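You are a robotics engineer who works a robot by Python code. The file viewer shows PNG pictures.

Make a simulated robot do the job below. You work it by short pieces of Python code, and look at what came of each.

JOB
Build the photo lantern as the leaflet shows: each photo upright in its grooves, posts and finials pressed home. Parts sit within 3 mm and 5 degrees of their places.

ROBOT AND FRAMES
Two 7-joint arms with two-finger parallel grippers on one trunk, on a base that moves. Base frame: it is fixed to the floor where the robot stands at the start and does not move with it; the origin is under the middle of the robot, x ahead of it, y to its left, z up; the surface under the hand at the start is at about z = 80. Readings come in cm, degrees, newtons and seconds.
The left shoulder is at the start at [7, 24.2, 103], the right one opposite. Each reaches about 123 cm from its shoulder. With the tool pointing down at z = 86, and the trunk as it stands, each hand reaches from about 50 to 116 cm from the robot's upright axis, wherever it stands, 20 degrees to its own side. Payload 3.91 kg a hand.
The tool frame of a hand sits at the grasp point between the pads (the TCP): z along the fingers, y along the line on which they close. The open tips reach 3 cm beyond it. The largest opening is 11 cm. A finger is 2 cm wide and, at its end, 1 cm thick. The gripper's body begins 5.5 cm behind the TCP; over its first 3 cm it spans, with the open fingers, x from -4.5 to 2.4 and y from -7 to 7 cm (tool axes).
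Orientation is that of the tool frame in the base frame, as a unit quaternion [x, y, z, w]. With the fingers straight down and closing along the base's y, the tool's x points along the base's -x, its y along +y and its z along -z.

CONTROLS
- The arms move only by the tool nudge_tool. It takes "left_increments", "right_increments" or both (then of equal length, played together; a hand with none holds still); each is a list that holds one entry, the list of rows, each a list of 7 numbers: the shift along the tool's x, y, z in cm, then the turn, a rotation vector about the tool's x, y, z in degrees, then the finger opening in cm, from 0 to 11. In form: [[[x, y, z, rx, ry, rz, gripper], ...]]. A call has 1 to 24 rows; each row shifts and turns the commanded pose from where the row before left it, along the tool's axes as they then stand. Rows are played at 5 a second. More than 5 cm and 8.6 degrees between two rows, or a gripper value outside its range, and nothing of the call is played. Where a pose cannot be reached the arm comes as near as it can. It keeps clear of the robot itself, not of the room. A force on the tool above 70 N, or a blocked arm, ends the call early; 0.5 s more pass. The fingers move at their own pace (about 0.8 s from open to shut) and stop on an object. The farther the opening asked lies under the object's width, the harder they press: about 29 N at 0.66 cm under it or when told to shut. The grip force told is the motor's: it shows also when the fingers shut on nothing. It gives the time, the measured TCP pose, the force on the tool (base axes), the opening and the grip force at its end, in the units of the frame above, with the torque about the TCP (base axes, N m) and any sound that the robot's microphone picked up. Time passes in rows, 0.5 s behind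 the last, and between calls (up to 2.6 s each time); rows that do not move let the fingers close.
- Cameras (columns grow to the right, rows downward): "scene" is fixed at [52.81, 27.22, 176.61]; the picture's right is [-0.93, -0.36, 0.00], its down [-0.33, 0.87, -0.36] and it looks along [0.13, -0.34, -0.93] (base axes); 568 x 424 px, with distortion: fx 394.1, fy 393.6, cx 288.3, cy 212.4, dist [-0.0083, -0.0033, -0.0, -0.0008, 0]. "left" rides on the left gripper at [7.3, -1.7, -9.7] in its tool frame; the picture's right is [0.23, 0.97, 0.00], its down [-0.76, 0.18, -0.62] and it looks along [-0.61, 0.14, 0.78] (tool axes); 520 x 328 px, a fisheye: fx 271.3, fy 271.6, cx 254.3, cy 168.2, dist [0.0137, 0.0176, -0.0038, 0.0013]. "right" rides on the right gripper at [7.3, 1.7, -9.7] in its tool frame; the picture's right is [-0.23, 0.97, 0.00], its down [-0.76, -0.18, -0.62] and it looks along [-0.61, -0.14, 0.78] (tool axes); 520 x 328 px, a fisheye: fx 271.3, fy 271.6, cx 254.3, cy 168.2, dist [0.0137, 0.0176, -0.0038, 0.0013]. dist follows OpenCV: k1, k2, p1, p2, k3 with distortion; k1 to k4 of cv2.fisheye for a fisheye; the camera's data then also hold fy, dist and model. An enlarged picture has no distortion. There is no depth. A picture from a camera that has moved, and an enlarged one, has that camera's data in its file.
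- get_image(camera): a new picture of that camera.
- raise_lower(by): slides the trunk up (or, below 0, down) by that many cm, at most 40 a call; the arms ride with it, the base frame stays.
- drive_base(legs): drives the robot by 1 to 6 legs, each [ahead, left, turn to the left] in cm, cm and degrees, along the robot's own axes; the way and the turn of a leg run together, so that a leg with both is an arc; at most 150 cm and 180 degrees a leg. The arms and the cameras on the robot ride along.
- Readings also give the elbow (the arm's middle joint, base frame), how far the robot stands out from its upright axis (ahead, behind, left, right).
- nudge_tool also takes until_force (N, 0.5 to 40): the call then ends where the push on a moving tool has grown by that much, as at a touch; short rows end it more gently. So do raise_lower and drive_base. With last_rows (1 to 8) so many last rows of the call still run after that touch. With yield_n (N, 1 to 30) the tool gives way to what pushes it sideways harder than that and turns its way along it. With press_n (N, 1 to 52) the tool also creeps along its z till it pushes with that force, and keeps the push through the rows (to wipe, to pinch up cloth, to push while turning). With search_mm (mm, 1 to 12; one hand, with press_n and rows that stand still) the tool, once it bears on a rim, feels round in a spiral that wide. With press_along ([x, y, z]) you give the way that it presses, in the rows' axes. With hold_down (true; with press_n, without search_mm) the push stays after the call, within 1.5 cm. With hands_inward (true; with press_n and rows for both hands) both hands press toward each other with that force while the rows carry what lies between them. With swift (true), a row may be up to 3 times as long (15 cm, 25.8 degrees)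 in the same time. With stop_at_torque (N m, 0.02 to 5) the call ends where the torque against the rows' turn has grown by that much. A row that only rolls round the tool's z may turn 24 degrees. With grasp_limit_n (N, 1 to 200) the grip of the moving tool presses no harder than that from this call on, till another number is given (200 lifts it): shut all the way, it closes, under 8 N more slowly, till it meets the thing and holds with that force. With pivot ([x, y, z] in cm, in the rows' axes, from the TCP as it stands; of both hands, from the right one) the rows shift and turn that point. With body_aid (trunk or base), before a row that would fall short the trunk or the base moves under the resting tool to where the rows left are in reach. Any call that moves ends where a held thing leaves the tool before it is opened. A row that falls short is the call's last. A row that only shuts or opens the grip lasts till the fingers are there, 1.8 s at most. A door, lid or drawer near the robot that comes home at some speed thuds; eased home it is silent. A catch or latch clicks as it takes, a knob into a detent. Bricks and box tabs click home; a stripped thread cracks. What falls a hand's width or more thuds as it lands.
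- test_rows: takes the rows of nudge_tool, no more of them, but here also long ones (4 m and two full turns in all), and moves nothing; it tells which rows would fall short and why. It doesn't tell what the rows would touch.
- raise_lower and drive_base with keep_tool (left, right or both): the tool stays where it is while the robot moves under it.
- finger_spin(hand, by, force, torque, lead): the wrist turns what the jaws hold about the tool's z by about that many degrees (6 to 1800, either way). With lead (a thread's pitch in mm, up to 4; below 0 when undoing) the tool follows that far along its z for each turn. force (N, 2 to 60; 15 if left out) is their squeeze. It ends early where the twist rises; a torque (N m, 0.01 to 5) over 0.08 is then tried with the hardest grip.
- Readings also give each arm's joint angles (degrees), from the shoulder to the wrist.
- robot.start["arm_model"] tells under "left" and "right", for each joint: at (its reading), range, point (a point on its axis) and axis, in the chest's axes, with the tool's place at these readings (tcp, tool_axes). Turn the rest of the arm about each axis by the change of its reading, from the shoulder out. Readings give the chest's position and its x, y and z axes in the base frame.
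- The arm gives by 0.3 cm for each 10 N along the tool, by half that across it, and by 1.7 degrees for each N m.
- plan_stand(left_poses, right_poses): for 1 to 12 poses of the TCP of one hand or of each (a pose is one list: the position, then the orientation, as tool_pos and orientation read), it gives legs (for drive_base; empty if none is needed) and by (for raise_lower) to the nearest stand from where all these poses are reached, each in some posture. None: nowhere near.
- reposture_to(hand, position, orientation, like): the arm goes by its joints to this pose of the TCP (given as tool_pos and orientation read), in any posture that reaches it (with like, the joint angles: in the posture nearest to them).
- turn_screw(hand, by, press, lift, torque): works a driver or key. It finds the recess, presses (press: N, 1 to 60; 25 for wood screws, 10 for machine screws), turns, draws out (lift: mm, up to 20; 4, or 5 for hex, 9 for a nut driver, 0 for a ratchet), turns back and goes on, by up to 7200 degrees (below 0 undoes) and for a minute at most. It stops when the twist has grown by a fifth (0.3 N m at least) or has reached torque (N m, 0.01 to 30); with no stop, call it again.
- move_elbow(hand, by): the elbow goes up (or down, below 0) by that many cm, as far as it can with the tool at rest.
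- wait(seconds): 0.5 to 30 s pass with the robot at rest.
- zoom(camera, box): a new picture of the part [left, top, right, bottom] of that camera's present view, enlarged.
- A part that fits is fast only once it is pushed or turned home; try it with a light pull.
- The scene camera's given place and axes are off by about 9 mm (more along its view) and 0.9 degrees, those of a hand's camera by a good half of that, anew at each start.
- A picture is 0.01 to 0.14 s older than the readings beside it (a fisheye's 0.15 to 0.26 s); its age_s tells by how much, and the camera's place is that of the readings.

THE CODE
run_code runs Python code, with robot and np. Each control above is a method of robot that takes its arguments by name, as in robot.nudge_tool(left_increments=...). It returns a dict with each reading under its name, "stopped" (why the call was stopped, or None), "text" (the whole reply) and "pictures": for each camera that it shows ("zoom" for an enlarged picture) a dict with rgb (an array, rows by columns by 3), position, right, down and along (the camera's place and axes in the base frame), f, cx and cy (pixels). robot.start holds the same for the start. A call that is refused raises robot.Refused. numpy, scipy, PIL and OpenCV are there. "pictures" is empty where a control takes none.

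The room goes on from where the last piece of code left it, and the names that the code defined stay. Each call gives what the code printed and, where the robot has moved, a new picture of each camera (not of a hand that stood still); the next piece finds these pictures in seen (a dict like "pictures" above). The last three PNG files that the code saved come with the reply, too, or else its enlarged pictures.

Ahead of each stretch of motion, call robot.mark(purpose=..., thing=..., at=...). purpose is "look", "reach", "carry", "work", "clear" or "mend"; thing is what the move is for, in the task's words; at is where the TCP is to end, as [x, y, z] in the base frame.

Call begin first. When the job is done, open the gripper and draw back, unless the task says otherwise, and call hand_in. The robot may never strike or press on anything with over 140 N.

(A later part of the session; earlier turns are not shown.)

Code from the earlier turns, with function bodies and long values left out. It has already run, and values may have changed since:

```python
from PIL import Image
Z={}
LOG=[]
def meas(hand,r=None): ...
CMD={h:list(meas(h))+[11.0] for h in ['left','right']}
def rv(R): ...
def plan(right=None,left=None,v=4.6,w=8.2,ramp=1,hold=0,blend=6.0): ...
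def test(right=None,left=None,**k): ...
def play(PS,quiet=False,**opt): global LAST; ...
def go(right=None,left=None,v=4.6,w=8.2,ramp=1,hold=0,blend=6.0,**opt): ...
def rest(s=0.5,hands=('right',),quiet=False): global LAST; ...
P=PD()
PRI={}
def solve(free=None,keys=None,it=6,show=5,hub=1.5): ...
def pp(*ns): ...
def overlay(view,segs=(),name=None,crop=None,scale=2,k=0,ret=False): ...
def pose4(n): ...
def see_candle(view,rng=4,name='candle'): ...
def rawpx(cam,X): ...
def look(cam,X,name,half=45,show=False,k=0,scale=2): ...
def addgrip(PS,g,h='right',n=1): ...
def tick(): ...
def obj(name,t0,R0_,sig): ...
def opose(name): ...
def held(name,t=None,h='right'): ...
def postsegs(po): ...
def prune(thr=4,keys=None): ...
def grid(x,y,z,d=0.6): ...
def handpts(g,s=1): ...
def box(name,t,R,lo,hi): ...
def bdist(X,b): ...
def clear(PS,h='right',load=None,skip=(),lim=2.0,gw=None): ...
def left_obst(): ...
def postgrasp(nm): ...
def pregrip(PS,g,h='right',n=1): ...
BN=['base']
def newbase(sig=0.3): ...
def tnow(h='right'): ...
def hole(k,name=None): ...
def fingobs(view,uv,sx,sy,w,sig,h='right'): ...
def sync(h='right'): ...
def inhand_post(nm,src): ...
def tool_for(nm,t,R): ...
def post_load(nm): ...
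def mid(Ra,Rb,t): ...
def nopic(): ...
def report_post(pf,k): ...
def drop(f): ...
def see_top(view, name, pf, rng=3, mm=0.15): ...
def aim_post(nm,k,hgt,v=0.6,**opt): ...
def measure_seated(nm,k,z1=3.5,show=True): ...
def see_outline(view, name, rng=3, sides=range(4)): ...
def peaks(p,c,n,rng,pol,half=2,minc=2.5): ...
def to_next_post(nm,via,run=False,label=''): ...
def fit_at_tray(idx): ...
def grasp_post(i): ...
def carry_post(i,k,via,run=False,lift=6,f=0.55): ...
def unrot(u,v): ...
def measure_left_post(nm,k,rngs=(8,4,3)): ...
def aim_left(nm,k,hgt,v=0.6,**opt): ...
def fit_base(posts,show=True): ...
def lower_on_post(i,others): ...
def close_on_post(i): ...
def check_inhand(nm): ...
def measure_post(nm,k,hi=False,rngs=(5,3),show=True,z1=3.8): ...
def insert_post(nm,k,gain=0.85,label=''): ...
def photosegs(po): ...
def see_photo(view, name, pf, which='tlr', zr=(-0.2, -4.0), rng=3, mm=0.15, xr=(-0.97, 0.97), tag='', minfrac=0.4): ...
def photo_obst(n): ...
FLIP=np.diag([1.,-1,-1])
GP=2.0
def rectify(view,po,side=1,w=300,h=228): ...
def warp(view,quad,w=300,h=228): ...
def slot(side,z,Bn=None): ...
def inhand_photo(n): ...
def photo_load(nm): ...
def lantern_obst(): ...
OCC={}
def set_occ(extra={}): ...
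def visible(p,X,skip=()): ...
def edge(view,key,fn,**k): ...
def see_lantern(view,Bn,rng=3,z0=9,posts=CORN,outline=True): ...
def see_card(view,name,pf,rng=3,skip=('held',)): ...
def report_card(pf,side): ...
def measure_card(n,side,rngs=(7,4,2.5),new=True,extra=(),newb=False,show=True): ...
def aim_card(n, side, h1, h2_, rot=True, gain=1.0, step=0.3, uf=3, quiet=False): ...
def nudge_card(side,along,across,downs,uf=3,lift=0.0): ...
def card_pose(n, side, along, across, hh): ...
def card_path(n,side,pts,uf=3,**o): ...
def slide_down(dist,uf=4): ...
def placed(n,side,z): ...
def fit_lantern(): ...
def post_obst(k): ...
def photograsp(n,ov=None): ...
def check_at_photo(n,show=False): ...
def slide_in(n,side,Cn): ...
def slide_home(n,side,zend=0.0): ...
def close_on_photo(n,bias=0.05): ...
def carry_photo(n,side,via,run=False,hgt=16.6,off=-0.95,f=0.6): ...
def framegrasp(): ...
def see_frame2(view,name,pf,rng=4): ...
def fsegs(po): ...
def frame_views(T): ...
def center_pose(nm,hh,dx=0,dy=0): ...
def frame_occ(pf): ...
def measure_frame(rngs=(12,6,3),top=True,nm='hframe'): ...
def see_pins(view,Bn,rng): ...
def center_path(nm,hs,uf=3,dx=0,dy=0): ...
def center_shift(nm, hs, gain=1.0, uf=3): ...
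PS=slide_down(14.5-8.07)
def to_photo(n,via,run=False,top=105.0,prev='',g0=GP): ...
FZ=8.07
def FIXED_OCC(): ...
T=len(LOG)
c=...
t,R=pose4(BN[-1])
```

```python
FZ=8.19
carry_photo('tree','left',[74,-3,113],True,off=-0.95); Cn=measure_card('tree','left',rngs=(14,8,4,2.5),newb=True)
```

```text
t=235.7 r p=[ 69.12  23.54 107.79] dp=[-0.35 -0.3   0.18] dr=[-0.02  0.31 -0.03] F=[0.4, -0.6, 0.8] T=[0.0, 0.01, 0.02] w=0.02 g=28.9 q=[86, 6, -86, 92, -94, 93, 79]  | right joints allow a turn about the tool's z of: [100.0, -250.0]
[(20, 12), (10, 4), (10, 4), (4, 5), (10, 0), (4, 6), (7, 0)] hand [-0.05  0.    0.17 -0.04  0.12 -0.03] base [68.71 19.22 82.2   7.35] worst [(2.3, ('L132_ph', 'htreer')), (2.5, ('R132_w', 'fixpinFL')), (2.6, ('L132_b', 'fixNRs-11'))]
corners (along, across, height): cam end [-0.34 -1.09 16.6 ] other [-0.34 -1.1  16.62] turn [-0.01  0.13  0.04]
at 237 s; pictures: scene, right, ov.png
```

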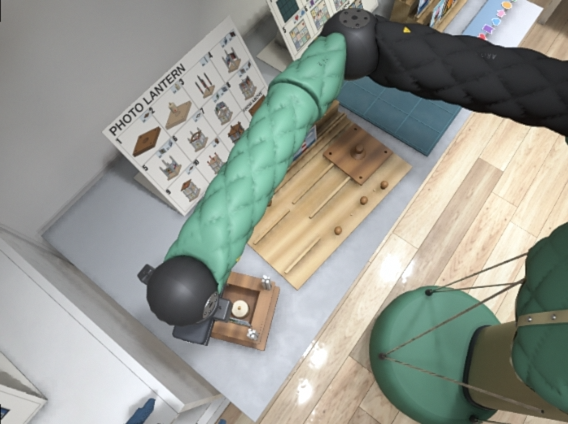

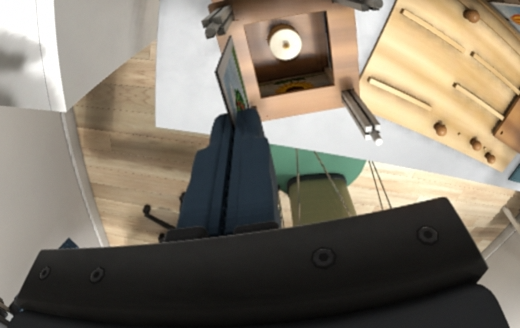

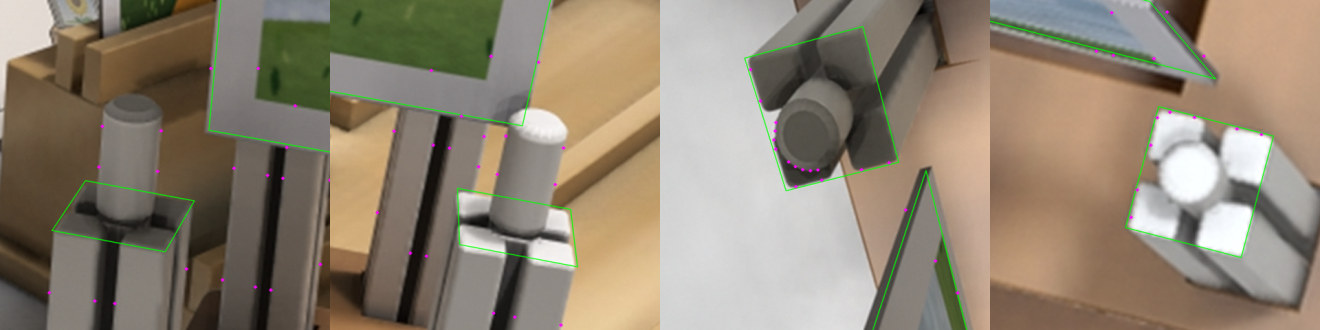

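```python
def slide_in(n,side,Cn,short=0.03):
    a0=Cn[:,1].mean(); sgn=np.sign(a0); h0=Cn[:,2].mean(); al=0.12*(Cn[0,0]-P['phw'][0])
    pts=[(al,max(0.5,abs(a0)*0.75)*sgn,(h0+16.3)/2),(al,0.45*sgn,16.3),(al,(0.25+short)*sgn,16.28),(al,(0.11+short)*sgn,16.28),(al,short*sgn,16.28)]
    r=card_path(n,side,pts,uf=4)
    return measure_card(n,side,rngs=(7,4,2.5),newb=True)
Cn=slide_in('tree','left',Cn,0.12)
```

```text
t=238.4 r p=[ 69.47  24.43 107.37] dp=[ 0.1  -0.23 -0.09] dr=[-0.05  0.19  0.01] F=[0.1, 0.4, -0.6] T=[0.02, 0.0, -0.01] w=0.02 g=29.1 q=[86, 5, -86, 91, -94, 93, 78]  | right joints allow a turn about the tool's z of: [100.0, -250.0]
[(19, 12), (10, 4), (9, 4), (5, 5), (15, 0), (3, 3), (6, 0)] hand [-0.06 -0.    0.17 -0.09  0.25 -0.03] base [68.71 19.22 82.2   7.35] worst [(3.1, ('R134_w', 'fixpinFR')), (3.6, ('L134_ph', 'fixFLpin1')), (4.2, ('R134_w', 'fixpinFL'))]
corners (along, across, height): cam end [-0.04 -0.26 16.22] other [-0.04 -0.26 16.23] turn [-0.06  0.03  0.02]
at 239 s; pictures: scene, right, ov.png
```

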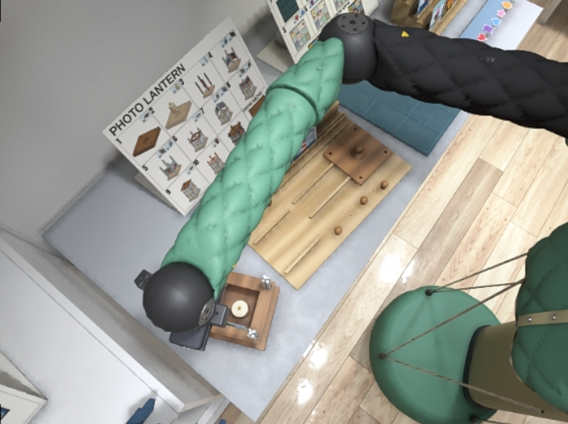

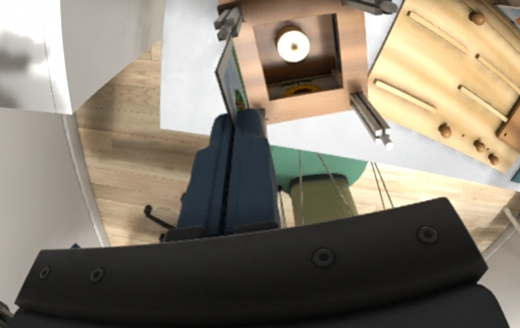

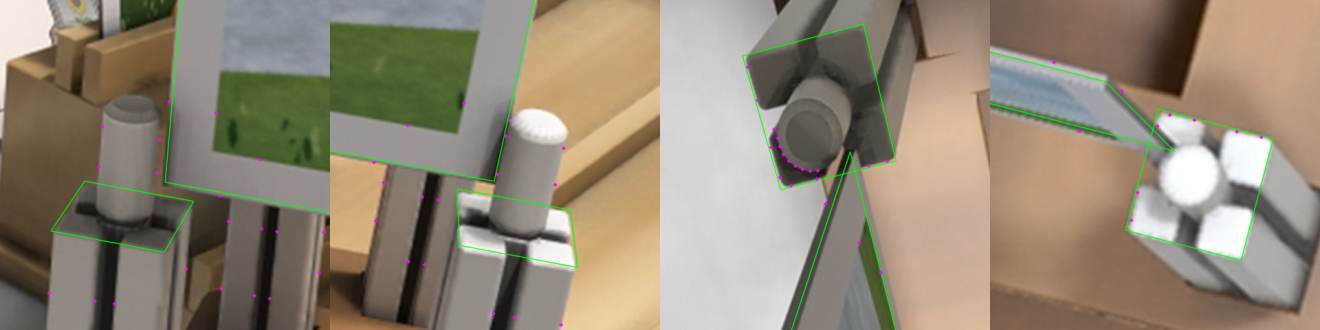

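```python
Cn=slide_home('tree','left',FZ)
```

```text
24 rows; near: []
t=244.5 r p=[69.48 24.85 99.24] dp=[0.06 0.07 0.28] dr=[-0.08  0.05  0.02] F=[0.4, 0.4, -0.3] T=[0.04, 0.01, 0.0] w=0.02 g=29.2 q=[82, 5, -90, 90, -98, 89, 78] 
STOPPED: stopped in row 24 (right hand): the force on the tool changed by as much as was asked; the commanded pose now lies on the row's line, as far along as the tool got | right joints allow a turn about the tool's z of: [100.0, -250.0] / stopped in row 24 (right hand): the force on the tool changed by as much as was asked; the commanded pose now lies on the row's line, as far along as the tool got
t=245.0 r p=[69.47 24.84 99.25] dp=[-0.01 -0.01  0.01] dr=[0. 0. 0.] F=[-0.1, 0.6, -0.5] T=[-0.04, 0.03, -0.05] w=0.02 g=28.8 q=[82, 5, -90, 90, -98, 89, 78]  
corners (along, across, height): cam end [0.05 0.04 8.08] other [0.05 0.04 8.09] turn [-0.07  0.06  0.02]
at 245 s; pictures: scene, right, a.png
```

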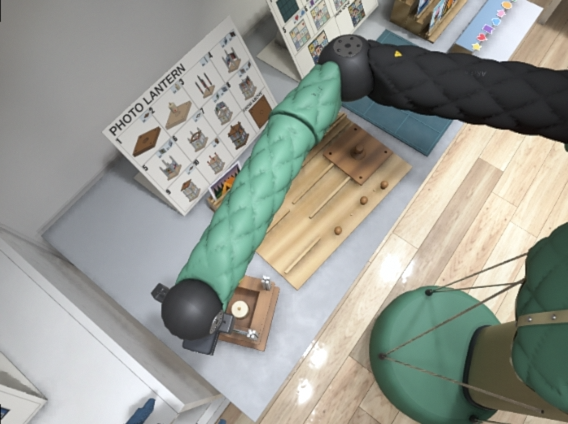

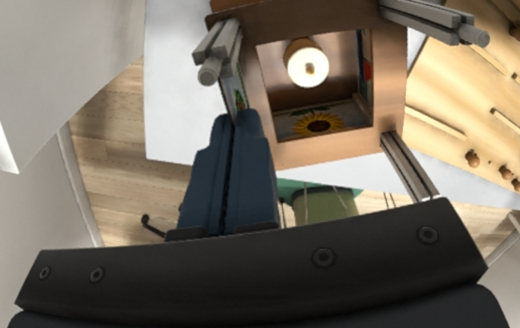

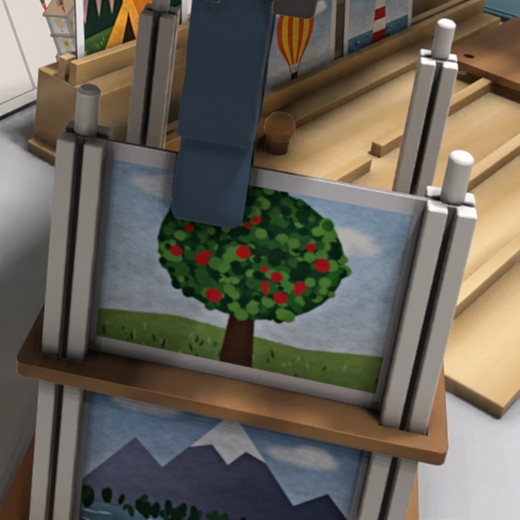

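```python
placed('tree','left',FZ); to_photo('lighthouse',[70,-2,106.5],top=104.5)
to_photo('lighthouse',[70,-2,106.5],True,top=104.5,prev='tree photo'); fit_lantern(); check_at_photo('lighthouse',True)
```

```text
21 rows; near: [(('finger', 'in_tree'), (0.88, 0)), (('finger', 'lighthouse'), (0.88, 20)), (('finger', 'rail2'), (1.33, 20)), (('finger', 'step2'), (1.33, 20))]
16 rows: every row is in reach
t=250.0 r p=[ 71.09 -25.98  90.54] dp=[-0.11  0.06  0.1 ] dr=[-0.09 -0.36 -0.02] F=[-0.1, 0.7, 0.2] T=[0.01, -0.03, -0.03] w=2.03 g=0.1 q=[73, 53, -88, 107, -95, 84, -14]  | right joints allow a turn about the tool's z of: [180.0, -150.0]
[12, 23, 9] base [68.7  19.33 82.2   7.65]
photo in tool (by reading) [-0.96  0.13  1.41] [ 0.34 -0.21 -0.  ]
at 250 s; pictures: scene, right, ov.png
```

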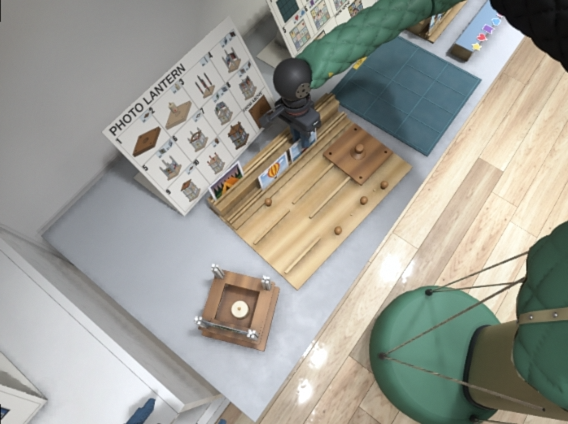

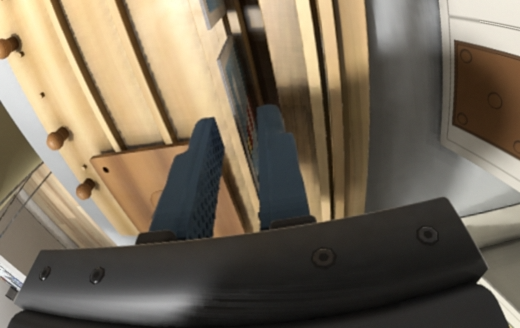

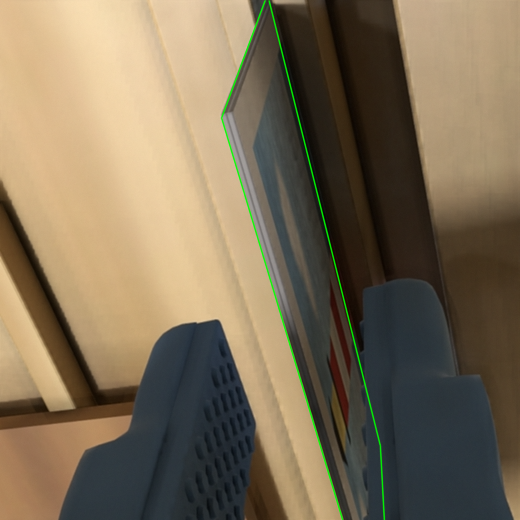

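```python
close_on_photo('lighthouse',bias=0.0); carry_photo('lighthouse','back',[77,-2,111],off=-0.9)
carry_photo('lighthouse','back',[77,-2,111],True,off=-0.9); Cn=measure_card('lighthouse','back',rngs=(14,8,4,2.5),newb=True)
```

```text
t=251.1 r p=[ 71.13 -26.03  90.59] dp=[ 0.04 -0.04  0.02] dr=[-0.2  -0.12 -0.15] F=[2.9, -1.0, -0.5] T=[-0.07, -0.23, -0.01] w=0.02 g=28.2 q=[73, 53, -88, 107, -96, 84, -14]  | right joints allow a turn about the tool's z of: [180.0, -150.0]
in hand [-0.94  0.    1.44] [ 1. -0.  0.]
20 rows; near: [(('load', 'pinFL'), (0.5, 17)), (('load', 'pinFR'), (0.5, 17)), (('load', 'postFL'), (0.81, 17)), (('load', 'postFR'), (0.81, 17)), (('load', 'tray'), (1.16, 0)), (('load', 'balloon'), (1.29, 3)), (('load', 'in_tree'), (1.46, 19))]
16 rows: every row is in reach
t=255.3 r p=[ 74.82  21.15 107.85] dp=[-0.02  0.05  0.04] dr=[ 0.28  0.42 -0.1 ] F=[0.4, -0.7, 0.4] T=[-0.04, 0.0, 0.02] w=0.02 g=28.5 q=[87, 8, -86, 88, -93, 92, -18]  | right joints allow a turn about the tool's z of: [190.0, -150.0]
[(11, 10), (11, 6), (8, 8), (4, 6), (13, 0), (3, 4), (9, 0)] hand [ 0.02  0.01 -0.14  0.08 -0.11 -0.  ] base [68.69 19.32 82.2   7.67] worst [(2.1, ('S143', 'fixFLT011')), (2.4, ('R143_w', 'fixpinFL')), (3.2, ('R143_ph', 'hlighthouseab'))]
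corners (along, across, height): cam end [-0.01 -0.85 16.84] other [-0.01 -0.82 16.78] turn [ 0.52 -0.34 -0.15]
at 256 s; pictures: scene, right, ov.png
```

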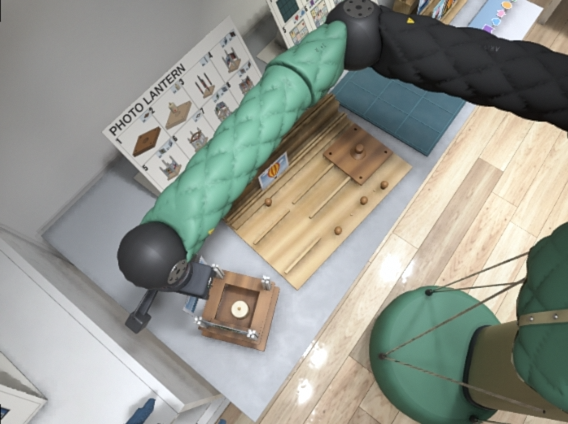

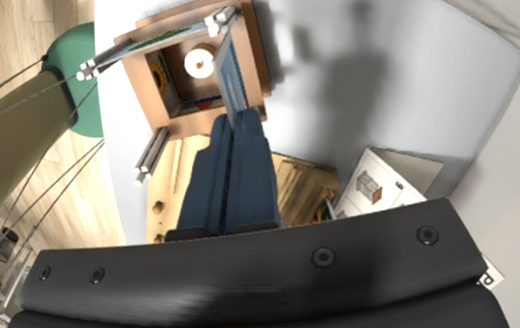

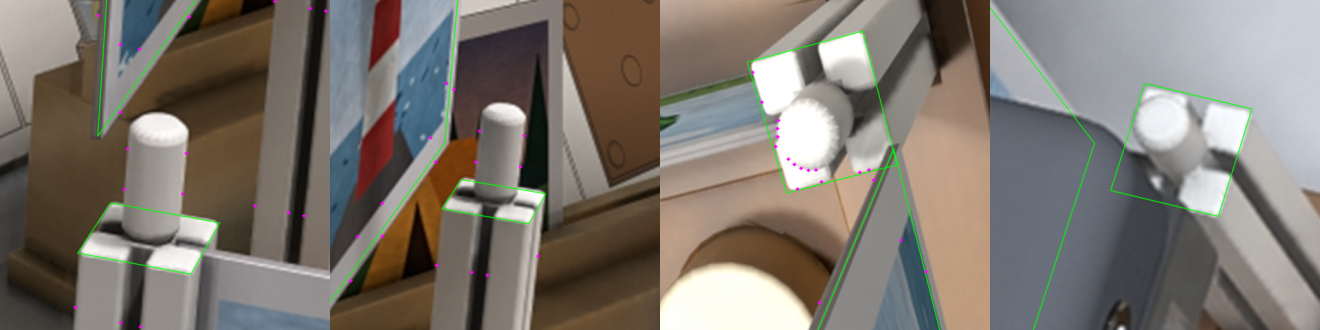

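```python
Cn=slide_in('lighthouse','back',Cn,0.03)
```

```text
t=257.5 r p=[ 73.91  20.95 107.22] dp=[-0.06 -0.   -0.13] dr=[-0.22  0.05  0.36] F=[0.4, -1.2, 0.1] T=[0.0, -0.05, -0.02] w=0.02 g=27.9 q=[87, 8, -87, 89, -94, 92, -17]  | right joints allow a turn about the tool's z of: [190.0, -150.0]
[(12, 10), (10, 8), (7, 10), (5, 6), (14, 0), (2, 4), (9, 0)] hand [ 0.03  0.02 -0.14  0.01 -0.01 -0.06] base [68.69 19.34 82.2   7.73] worst [(1.7, ('S145_b', 'fixNLT011')), (1.8, ('L145_ph', 'fixFRpin1')), (3.9, ('R145_w', 'fixpinFL'))]
corners (along, across, height): cam end [ 0.01  0.02 16.15] other [ 0.01 -0.03 16.16] turn [-0.09  0.07  0.31]
at 258 s; pictures: scene, right, ov.png
```

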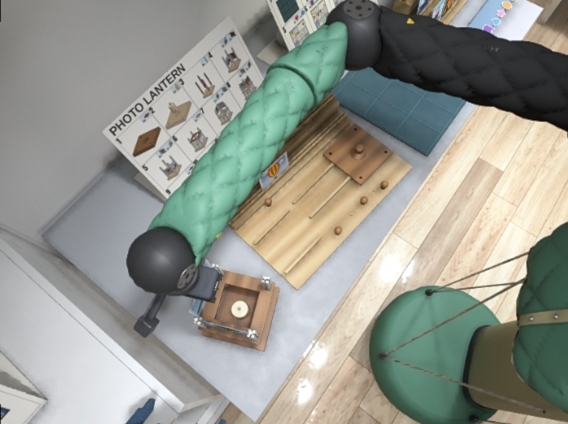

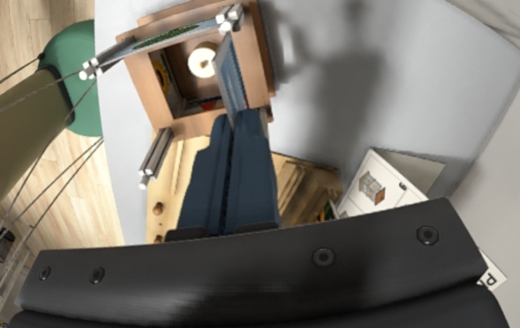

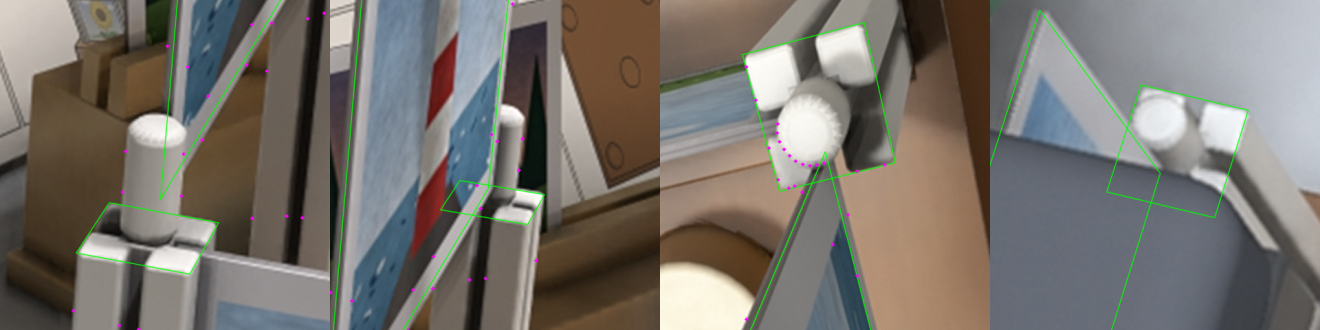

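```python
Cn=slide_home('lighthouse','back',FZ)
```

```text
22 rows; near: []
t=263.1 r p=[74.08 20.89 99.16] dp=[ 0.15 -0.07  0.3 ] dr=[-0.19  0.07 -0.13] F=[-0.2, 0.3, 0.2] T=[0.01, 0.01, 0.0] w=0.02 g=28.1 q=[82, 8, -90, 88, -98, 88, -18] 
STOPPED: stopped in row 22 (right hand): the force on the tool changed by as much as was asked; the commanded pose now lies on the row's line, as far along as the tool got | right joints allow a turn about the tool's z of: [190.0, -150.0] / stopped in row 22 (right hand): the force on the tool changed by as much as was asked; the commanded pose now lies on the row's line, as far along as the tool got
t=263.7 r p=[74.07 20.88 99.17] dp=[-0.01 -0.01  0.01] dr=[0. 0. 0.] F=[0.3, -1.0, -0.5] T=[0.02, 0.0, -0.01] w=0.02 g=28.1 q=[82, 8, -90, 88, -98, 88, -18]  
corners (along, across, height): cam end [-0.13 -0.12  8.09] other [-0.13 -0.1   8.12] turn [ 0.1   0.18 -0.13]
at 264 s; pictures: scene, right, a.png
```

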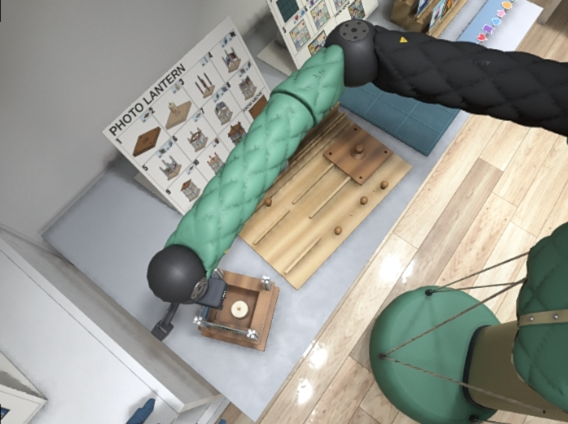

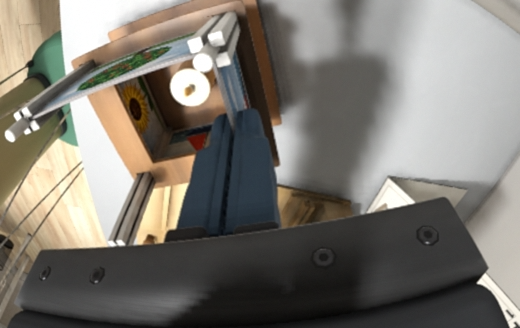

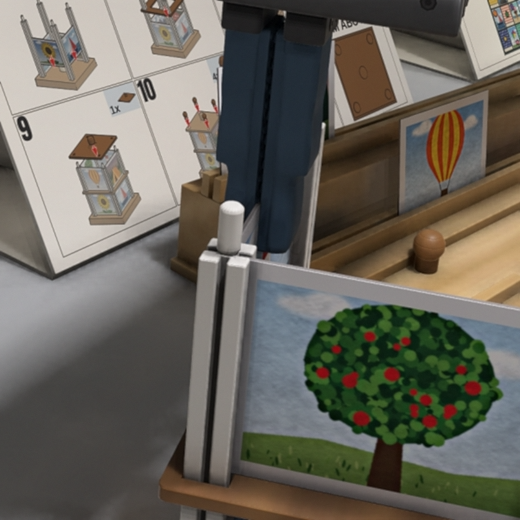

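```python
placed('lighthouse','back',FZ); to_photo('balloon',[76,2,106],top=104.5)
to_photo('balloon',[76,2,106],True,top=104.5,prev='lighthouse photo'); fit_lantern(); check_at_photo('balloon',True)
```

```text
18 rows; near: [(('finger', 'in_lighthouse'), (0.82, 0)), (('finger', 'balloon'), (0.89, 14)), (('finger', 'rail2'), (1.33, 17)), (('finger', 'step2'), (1.33, 17))]
13 rows: every row is in reach
t=267.8 r p=[ 75.5  -15.33  90.34] dp=[-0.01  0.17 -0.1 ] dr=[ 0.09 -0.32  0.11] F=[-0.1, 0.0, 0.6] T=[-0.04, -0.01, -0.01] w=2.01 g=0.2 q=[74, 41, -88, 100, -96, 84, -10]  | right joints allow a turn about the tool's z of: [180.0, -160.0]
[12, 22, 9] base [68.73 19.35 82.2   7.77]
photo in tool (by reading) [-1.11  0.06  1.2 ] [ 0.27 -0.18  0.24]
at 268 s; pictures: scene, right, ov.png
```

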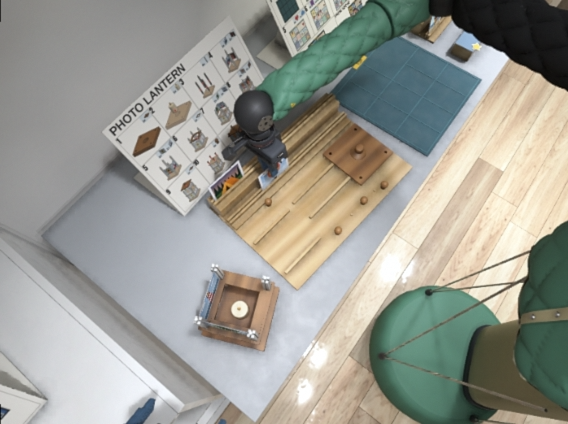

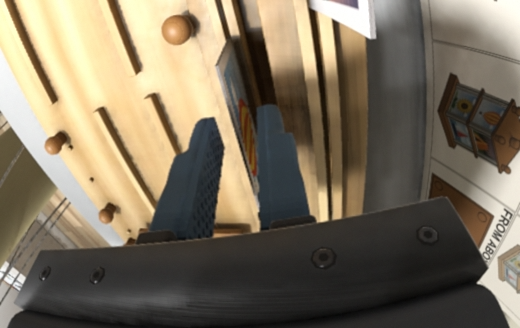

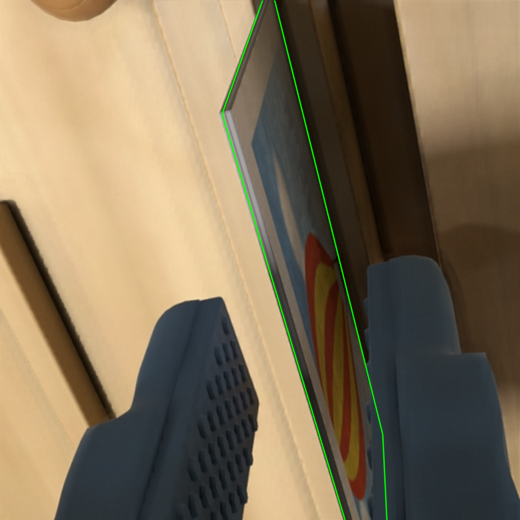

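```python
close_on_photo('balloon',bias=0.0); carry_photo('balloon','front',[67,2,112],off=0.95)
```

```text
t=269.3 r p=[ 75.5  -15.36  90.37] dp=[ 0.01 -0.04  0.02] dr=[-0.04 -0.15 -0.1 ] F=[1.0, 0.1, -0.2] T=[-0.03, -0.08, -0.06] w=0.01 g=28.8 q=[74, 41, -88, 100, -96, 84, -10]  | right joints allow a turn about the tool's z of: [180.0, -160.0]
in hand [-1.08  0.    1.22] [1. 0. 0.]
18 rows; near: [(('load', 'pinNL'), (0.55, 15)), (('load', 'pinNR'), (0.55, 15)), (('load', 'postNL'), (0.82, 17)), (('load', 'postNR'), (0.82, 17)), (('load', 'tray'), (1.15, 0)), (('load', 'in_tree'), (1.53, 15)), (('load', 'fin3'), (1.87, 0))]
14 rows: every row is in reach
at 269 s; pictures: scene, right
```

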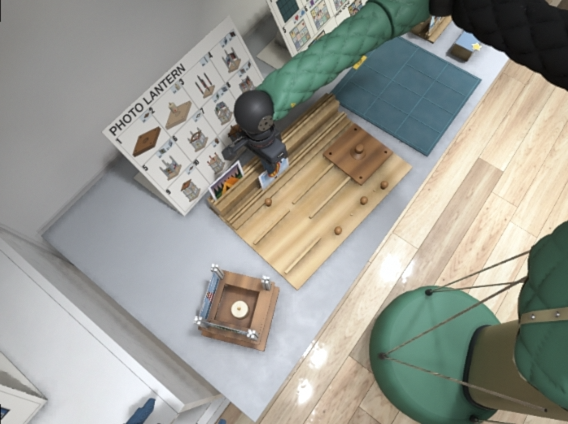

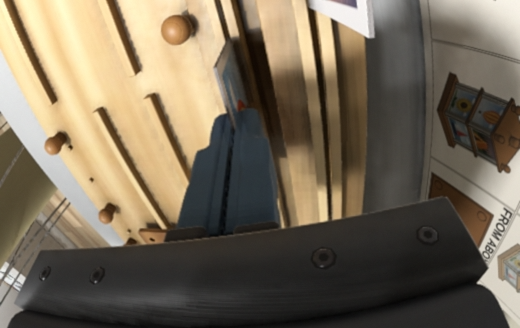

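```python
carry_photo('balloon','front',[67,2,112],True,off=0.95); Cn=measure_card('balloon','front',rngs=(14,8,4,2.5),newb=True)
```

```text
t=272.9 r p=[ 62.27  19.54 108.01] dp=[ 0.01 -0.01  0.42] dr=[0.07 0.48 0.02] F=[-0.7, -0.5, -0.7] T=[0.02, -0.01, 0.03] w=0.01 g=28.0 q=[86, 11, -87, 105, -93, 93, -4]  | right joints allow a turn about the tool's z of: [180.0, -160.0]
[(11, 8), (11, 4), (8, 8), (5, 6), (14, 0), (4, 3), (6, 0)] hand [-0.19  0.01  0.48 -0.09  3.04 -0.06] base [68.74 19.34 82.2   7.84] worst [(2.0, ('R154_w', 'fixNLT0-1-1')), (3.5, ('R154_w', 'fixpinNL')), (4.1, ('S154', 'hballoonl'))]
corners (along, across, height): cam end [ 0.16  1.03 16.88] other [ 0.18  1.04 16.28] turn [ 0.24 -3.41 -0.03]
at 274 s; pictures: scene, right, ov.png
```

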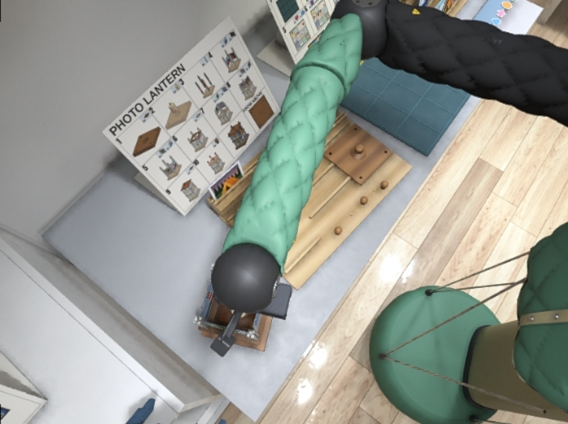

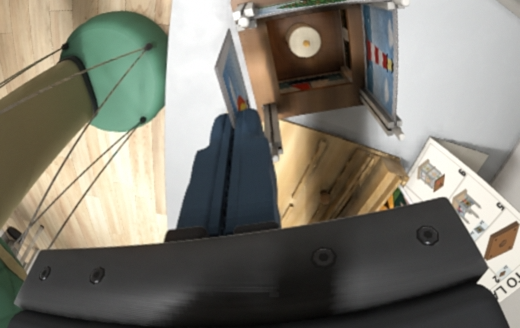

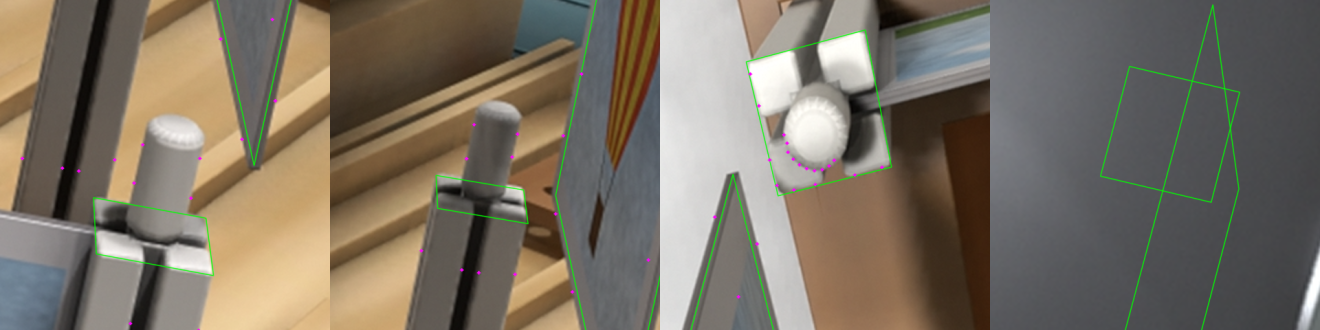

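```python
t_,R_=opose('hballoon'); obj('hballoon',t_,R_,[.3,.03,.3,.25,3,.2]); drop(lambda k:k[1].startswith('hballoon'))
rest(0.5); Cn=measure_card('balloon','front',rngs=(8,4,2.5),newb=True,show=False); T=len(LOG); hp=held('hballoon')
print(opose('hballoon')[0],rv(opose('hballoon')[1]@FLIP))
Image.fromarray(np.hstack([overlay('R%d_ph'%T,photosegs(hp()),scale=1,ret=True),overlay('L%d_ph'%T,photosegs(hp()),scale=1,k=2,ret=True)])).save('ov.png')
```

```text
t=274.4 r p=[ 62.15  19.43 108.06] dp=[-0.11 -0.12  0.47] dr=[0.23 0.49 0.02] F=[0.0, -0.3, -0.5] T=[-0.03, 0.01, 0.0] w=0.01 g=27.9 q=[86, 11, -87, 105, -93, 93, -4]  
[(11, 8), (11, 4), (8, 7), (5, 6), (14, 0), (4, 3), (6, 0)] hand [-0.01 -0.    0.04 -0.02  0.1  -0.01] base [68.74 19.34 82.2   7.84] worst [(1.9, ('R155_w', 'fixNLT0-1-1')), (3.6, ('S155', 'hballoonl')), (3.7, ('R155_w', 'fixpinNL'))]
corners (along, across, height): cam end [ 0.15  1.03 16.85] other [ 0.17  1.03 16.24] turn [ 0.24 -3.5  -0.02]
[-1.28  0.    1.74] [-0.11  2.92 -0.07]
at 274 s; pictures: scene, ov.png
```

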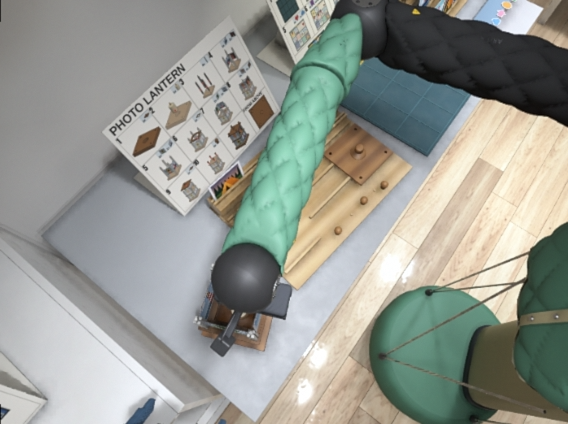

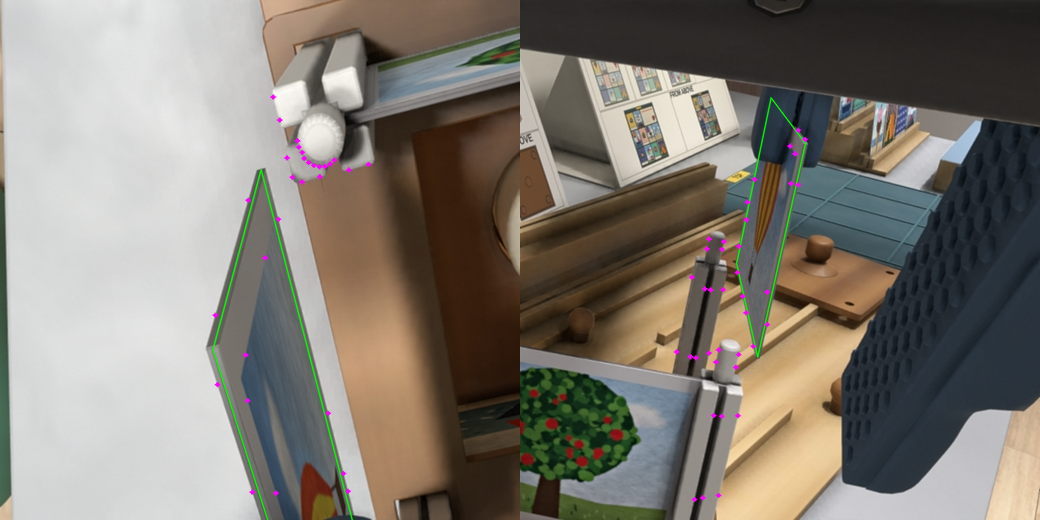

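```python
sync(); p0,Ra,_=CMD['right']; p1,R1=card_pose('balloon','front',0,0.55,16.45)
r=go(right=[(p1,R1,0.0)],v=0.5,w=1.2,until_force=4); rest(quiet=True); Cn=measure_card('balloon','front',rngs=(7,4,2.5),newb=True)
```

```text
t=275.5 r p=[ 62.62  20.06 107.66] dp=[-0.02  0.18 -0.23] dr=[-0.15 -0.25 -0.13] F=[0.3, -0.5, -0.2] T=[0.0, 0.01, 0.0] w=0.01 g=28.6 q=[87, 10, -88, 103, -93, 95, -4]  | right joints allow a turn about the tool's z of: [180.0, -160.0]
[(11, 6), (11, 4), (8, 6), (2, 7), (10, 0), (0, 0), (0, 0)] hand [-0.04 -0.06  0.3   0.08 -0.22  0.25] base [68.74 19.36 82.2   7.95] worst [(2.7, ('R157_w', 'fixpinNL')), (2.8, ('R157_w', 'fixFLT1-11')), (3.8, ('L157_ph', 'hballoonir'))]
corners (along, across, height): cam end [-0.03  0.41 15.79] other [-0.03  0.52 15.88] turn [ 0.12  0.54 -0.6 ]
at 276 s; pictures: scene, right, ov.png
```

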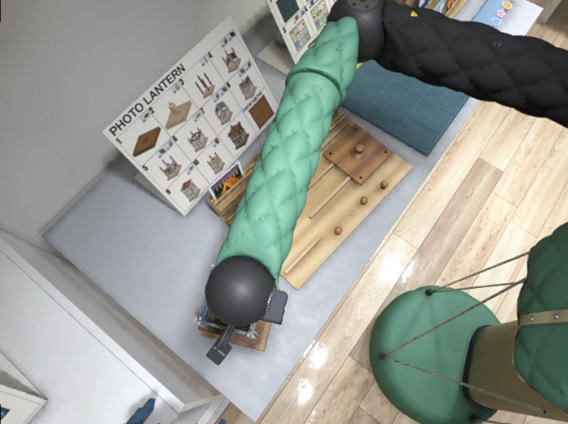

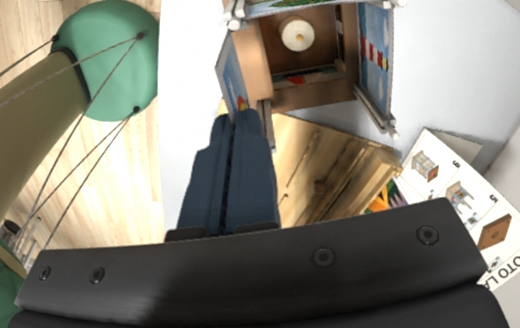

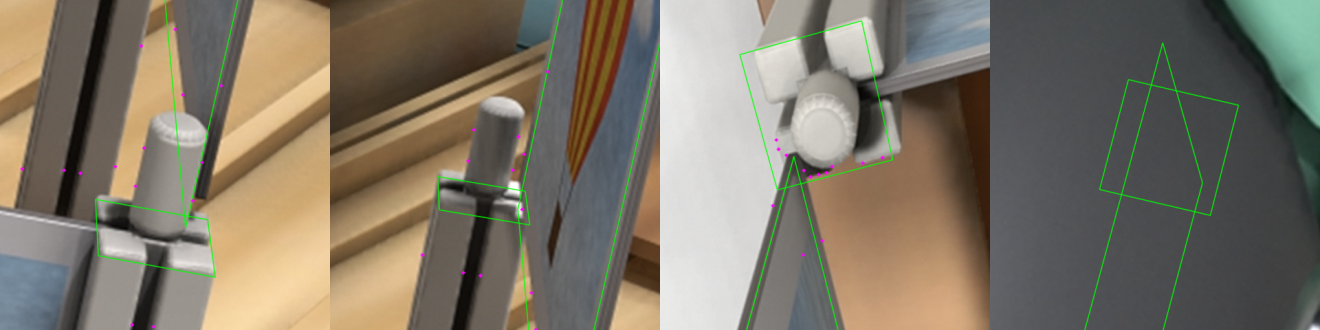

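```python
T=len(LOG); drop(lambda k:k[0] in Z and Z[k[0]]['t']==T); drop(lambda k:k[1].startswith('hballoon'))
BN.pop(); P[tnow()][:]=0; P[tnow('left')][:]=0
P['hballoon'][:]=[-0.01,0,0.04,-0.02,0.1,-0.01]; t_,R_=opose('hballoon'); obj('hballoon',t_,R_,[.02,.01,.02,.05,.1,.05])
PRI[tnow()]=(np.zeros(6),np.array([.12]*3+[.15]*3))
Cn=measure_card('balloon','front',rngs=(20,14,8,4,2.5),new=False); pp(tnow())
```

```text
[(11, 8), (11, 4), (8, 8), (4, 6), (12, 0), (0, 0), (0, 0)] hand [ 0.01 -0.   -0.01 -0.01  0.02  0.02] base [68.74 19.34 82.2   7.84] worst [(1.6, ('R157_w', 'fixNLT0-1-1')), (1.8, ('R157_ph', 'fixpinNL')), (1.8, ('R157_w', 'fixpinNL'))]
corners (along, across, height): cam end [ 0.06  0.49 16.19] other [ 0.06  0.49 16.22] turn [-0.27  0.16 -0.01]
  d_right157 [-0.188, -0.087, -0.018, 0.004, -0.03, 0.149] +- [0.01, 0.02, 0.02, 0.1, 0.06, 0.02]
at 276 s; pictures: ov.png
```

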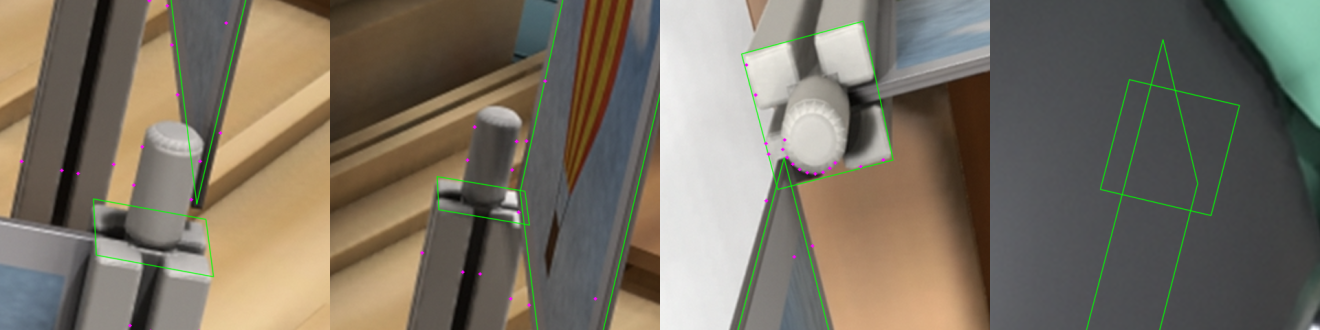

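```python
SPOS,SROT=0.08,0.1
r=card_path('balloon','front',[(0.01,0.33,16.22),(0.01,0.16,16.22),(0.01,0.0,16.22)],uf=4); Cn=measure_card('balloon','front',rngs=(16,8,4,2.5),newb=True)
```

```text
t=276.9 r p=[ 63.24  20.04 107.6 ] dp=[ 0.06  0.09 -0.04] dr=[-0.15  0.06 -0.16] F=[-0.2, -0.5, 0.4] T=[0.02, 0.0, 0.01] w=0.01 g=28.1 q=[87, 10, -88, 103, -93, 95, -5]  | right joints allow a turn about the tool's z of: [180.0, -160.0]
[(11, 8), (10, 4), (7, 8), (4, 7), (12, 0), (1, 0), (2, 0)] hand [ 0.01 -0.   -0.01  0.02 -0.    0.05] base [68.73 19.35 82.2   7.74] worst [(2.8, ('R159_w', 'fixpinNL')), (3.3, ('L159_ph', 'fixNRpin-1')), (3.7, ('R159_ph', 'hballoonibb'))]
corners (along, across, height): cam end [ 0.01  0.01 16.24] other [ 0.01  0.01 16.26] turn [0.19 0.09 0.01]
at 277 s; pictures: scene, right, ov.png
```

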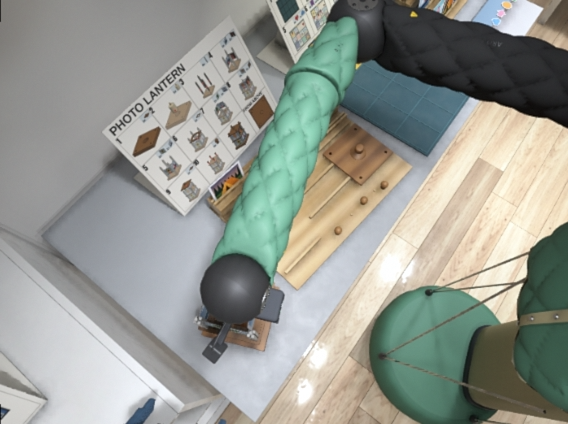

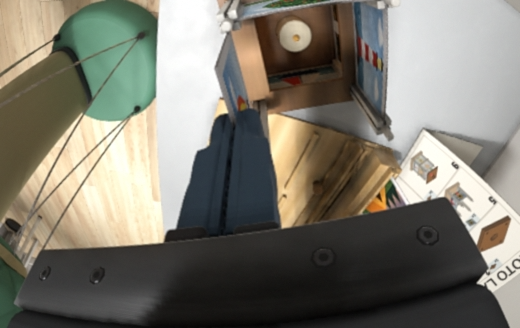

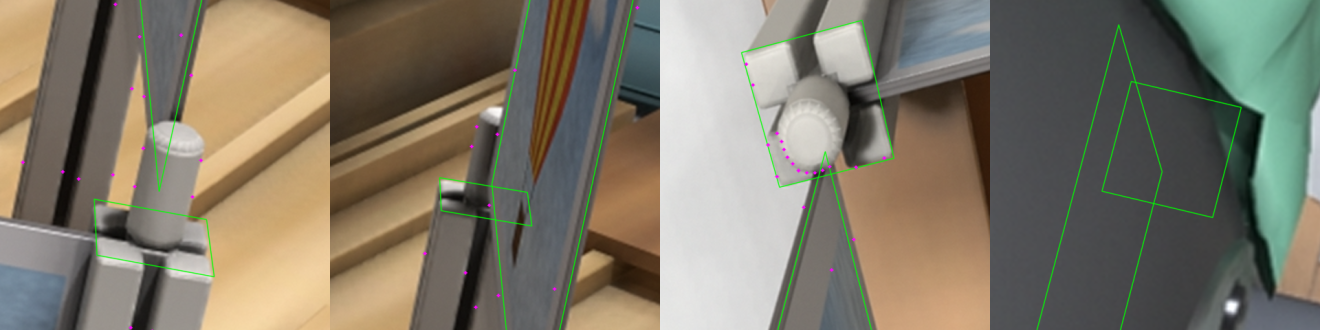

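```python
Cn=slide_home('balloon','front',FZ)
```

```text
22 rows; near: []
t=282.5 r p=[63.15 19.92 99.56] dp=[-0.01 -0.04  0.34] dr=[-0.03  0.43 -0.02] F=[0.4, 0.5, 2.8] T=[0.02, -0.06, 0.0] w=0.01 g=28.1 q=[83, 10, -92, 102, -98, 91, -5] 
STOPPED: stopped in row 22 (right hand): the force on the tool changed by as much as was asked; the commanded pose now lies on the row's line, as far along as the tool got | right joints allow a turn about the tool's z of: [180.0, -160.0] / stopped in row 22 (right hand): the force on the tool changed by as much as was asked; the commanded pose now lies on the row's line, as far along as the tool got
t=283.1 r p=[63.17 20.06 99.61] dp=[0.02 0.14 0.05] dr=[ 0.11 -0.4   0.01] F=[0.7, -0.2, 0.9] T=[0.0, -0.05, -0.02] w=0.01 g=28.5 q=[83, 10, -92, 102, -98, 91, -5]  
corners (along, across, height): cam end [ 0.11 -0.02  8.19] other [ 0.11 -0.02  8.18] turn [ 0.02 -0.08 -0.01]
at 283 s; pictures: scene, right, a.png
```

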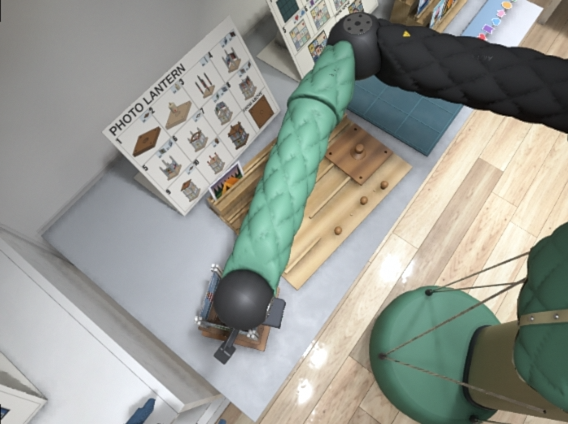

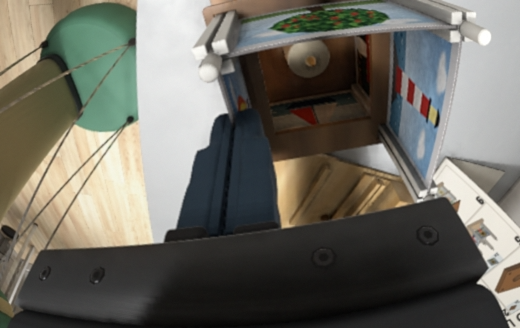

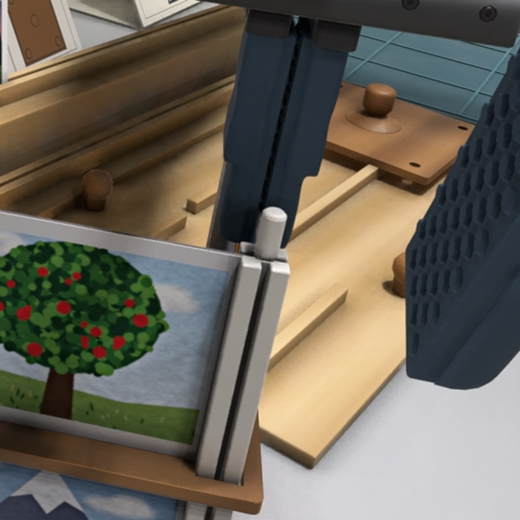

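```python
placed('balloon','front',FZ); OV=2.3; GX=0.45
to_photo('tent',[72,5,107],top=104.5)
to_photo('tent',[72,5,107],True,top=104.5,prev='balloon photo'); fit_lantern(); check_at_photo('tent',True)
```

```text
17 rows; near: [(('finger', 'tent'), (0.89, 13)), (('finger', 'in_balloon'), (0.91, 0))]
12 rows: every row is in reach
t=287.5 r p=[84.13 -7.39 93.58] dp=[-0.06 -0.16 -0.25] dr=[-0.25 -0.18  0.03] F=[0.2, -0.7, -0.3] T=[0.02, 0.02, -0.03] w=2.05 g=0.0 q=[77, 30, -87, 85, -93, 87, -13]  | right joints allow a turn about the tool's z of: [180.0, -150.0]
[12, 21, 9] base [68.7  19.34 82.2   7.8 ]
photo in tool (by reading) [-0.35 -0.04  0.46] [0.11 0.2  0.  ]
at 288 s; pictures: scene, right, ov.png
```

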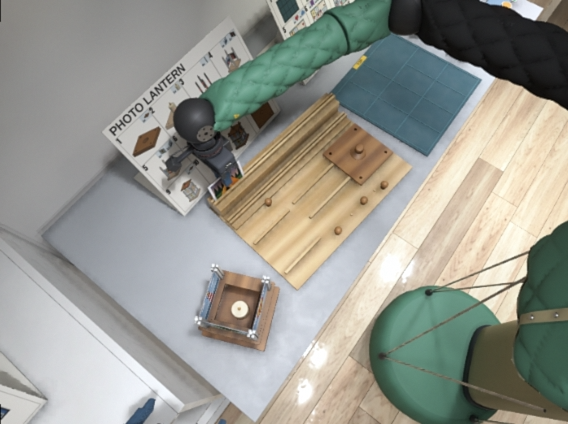

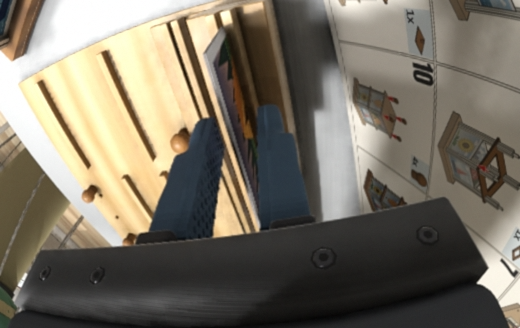

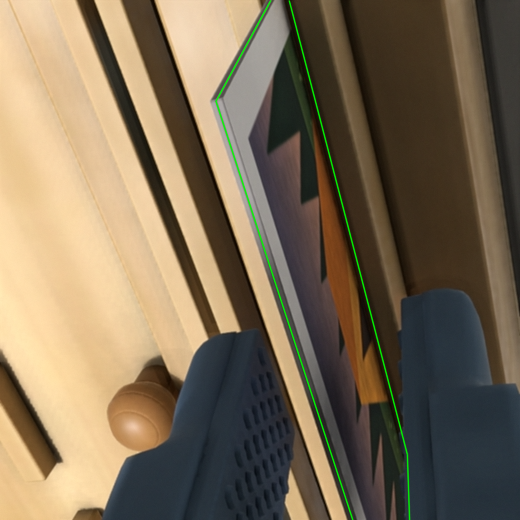

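```python
robot.mark(purpose='reach',thing='tent photo',at=meas('right')[0].tolist())
close_on_photo('tent',bias=0.0); carry_photo('tent','right',[78,3,112],off=-0.95)
```

```text
t=288.5 r p=[84.22 -7.31 93.71] dp=[0.08 0.06 0.12] dr=[ 0.27  0.19 -0.17] F=[-0.9, -0.3, 1.1] T=[0.06, 0.03, -0.03] w=0.03 g=27.7 q=[77, 30, -87, 85, -93, 87, -13]  | right joints allow a turn about the tool's z of: [180.0, -150.0]
in hand [-0.44  0.    0.59] [ 1. -0.  0.]
16 rows; near: [(('load', 'pinNR'), (0.55, 13)), (('load', 'pinFR'), (0.55, 13)), (('load', 'postFR'), (0.82, 15)), (('load', 'postNR'), (0.82, 15)), (('load', 'in_lighthouse'), (1.54, 15)), (('load', 'in_balloon'), (1.55, 15))]
12 rows: every row is in reach
at 289 s; pictures: scene, right
```

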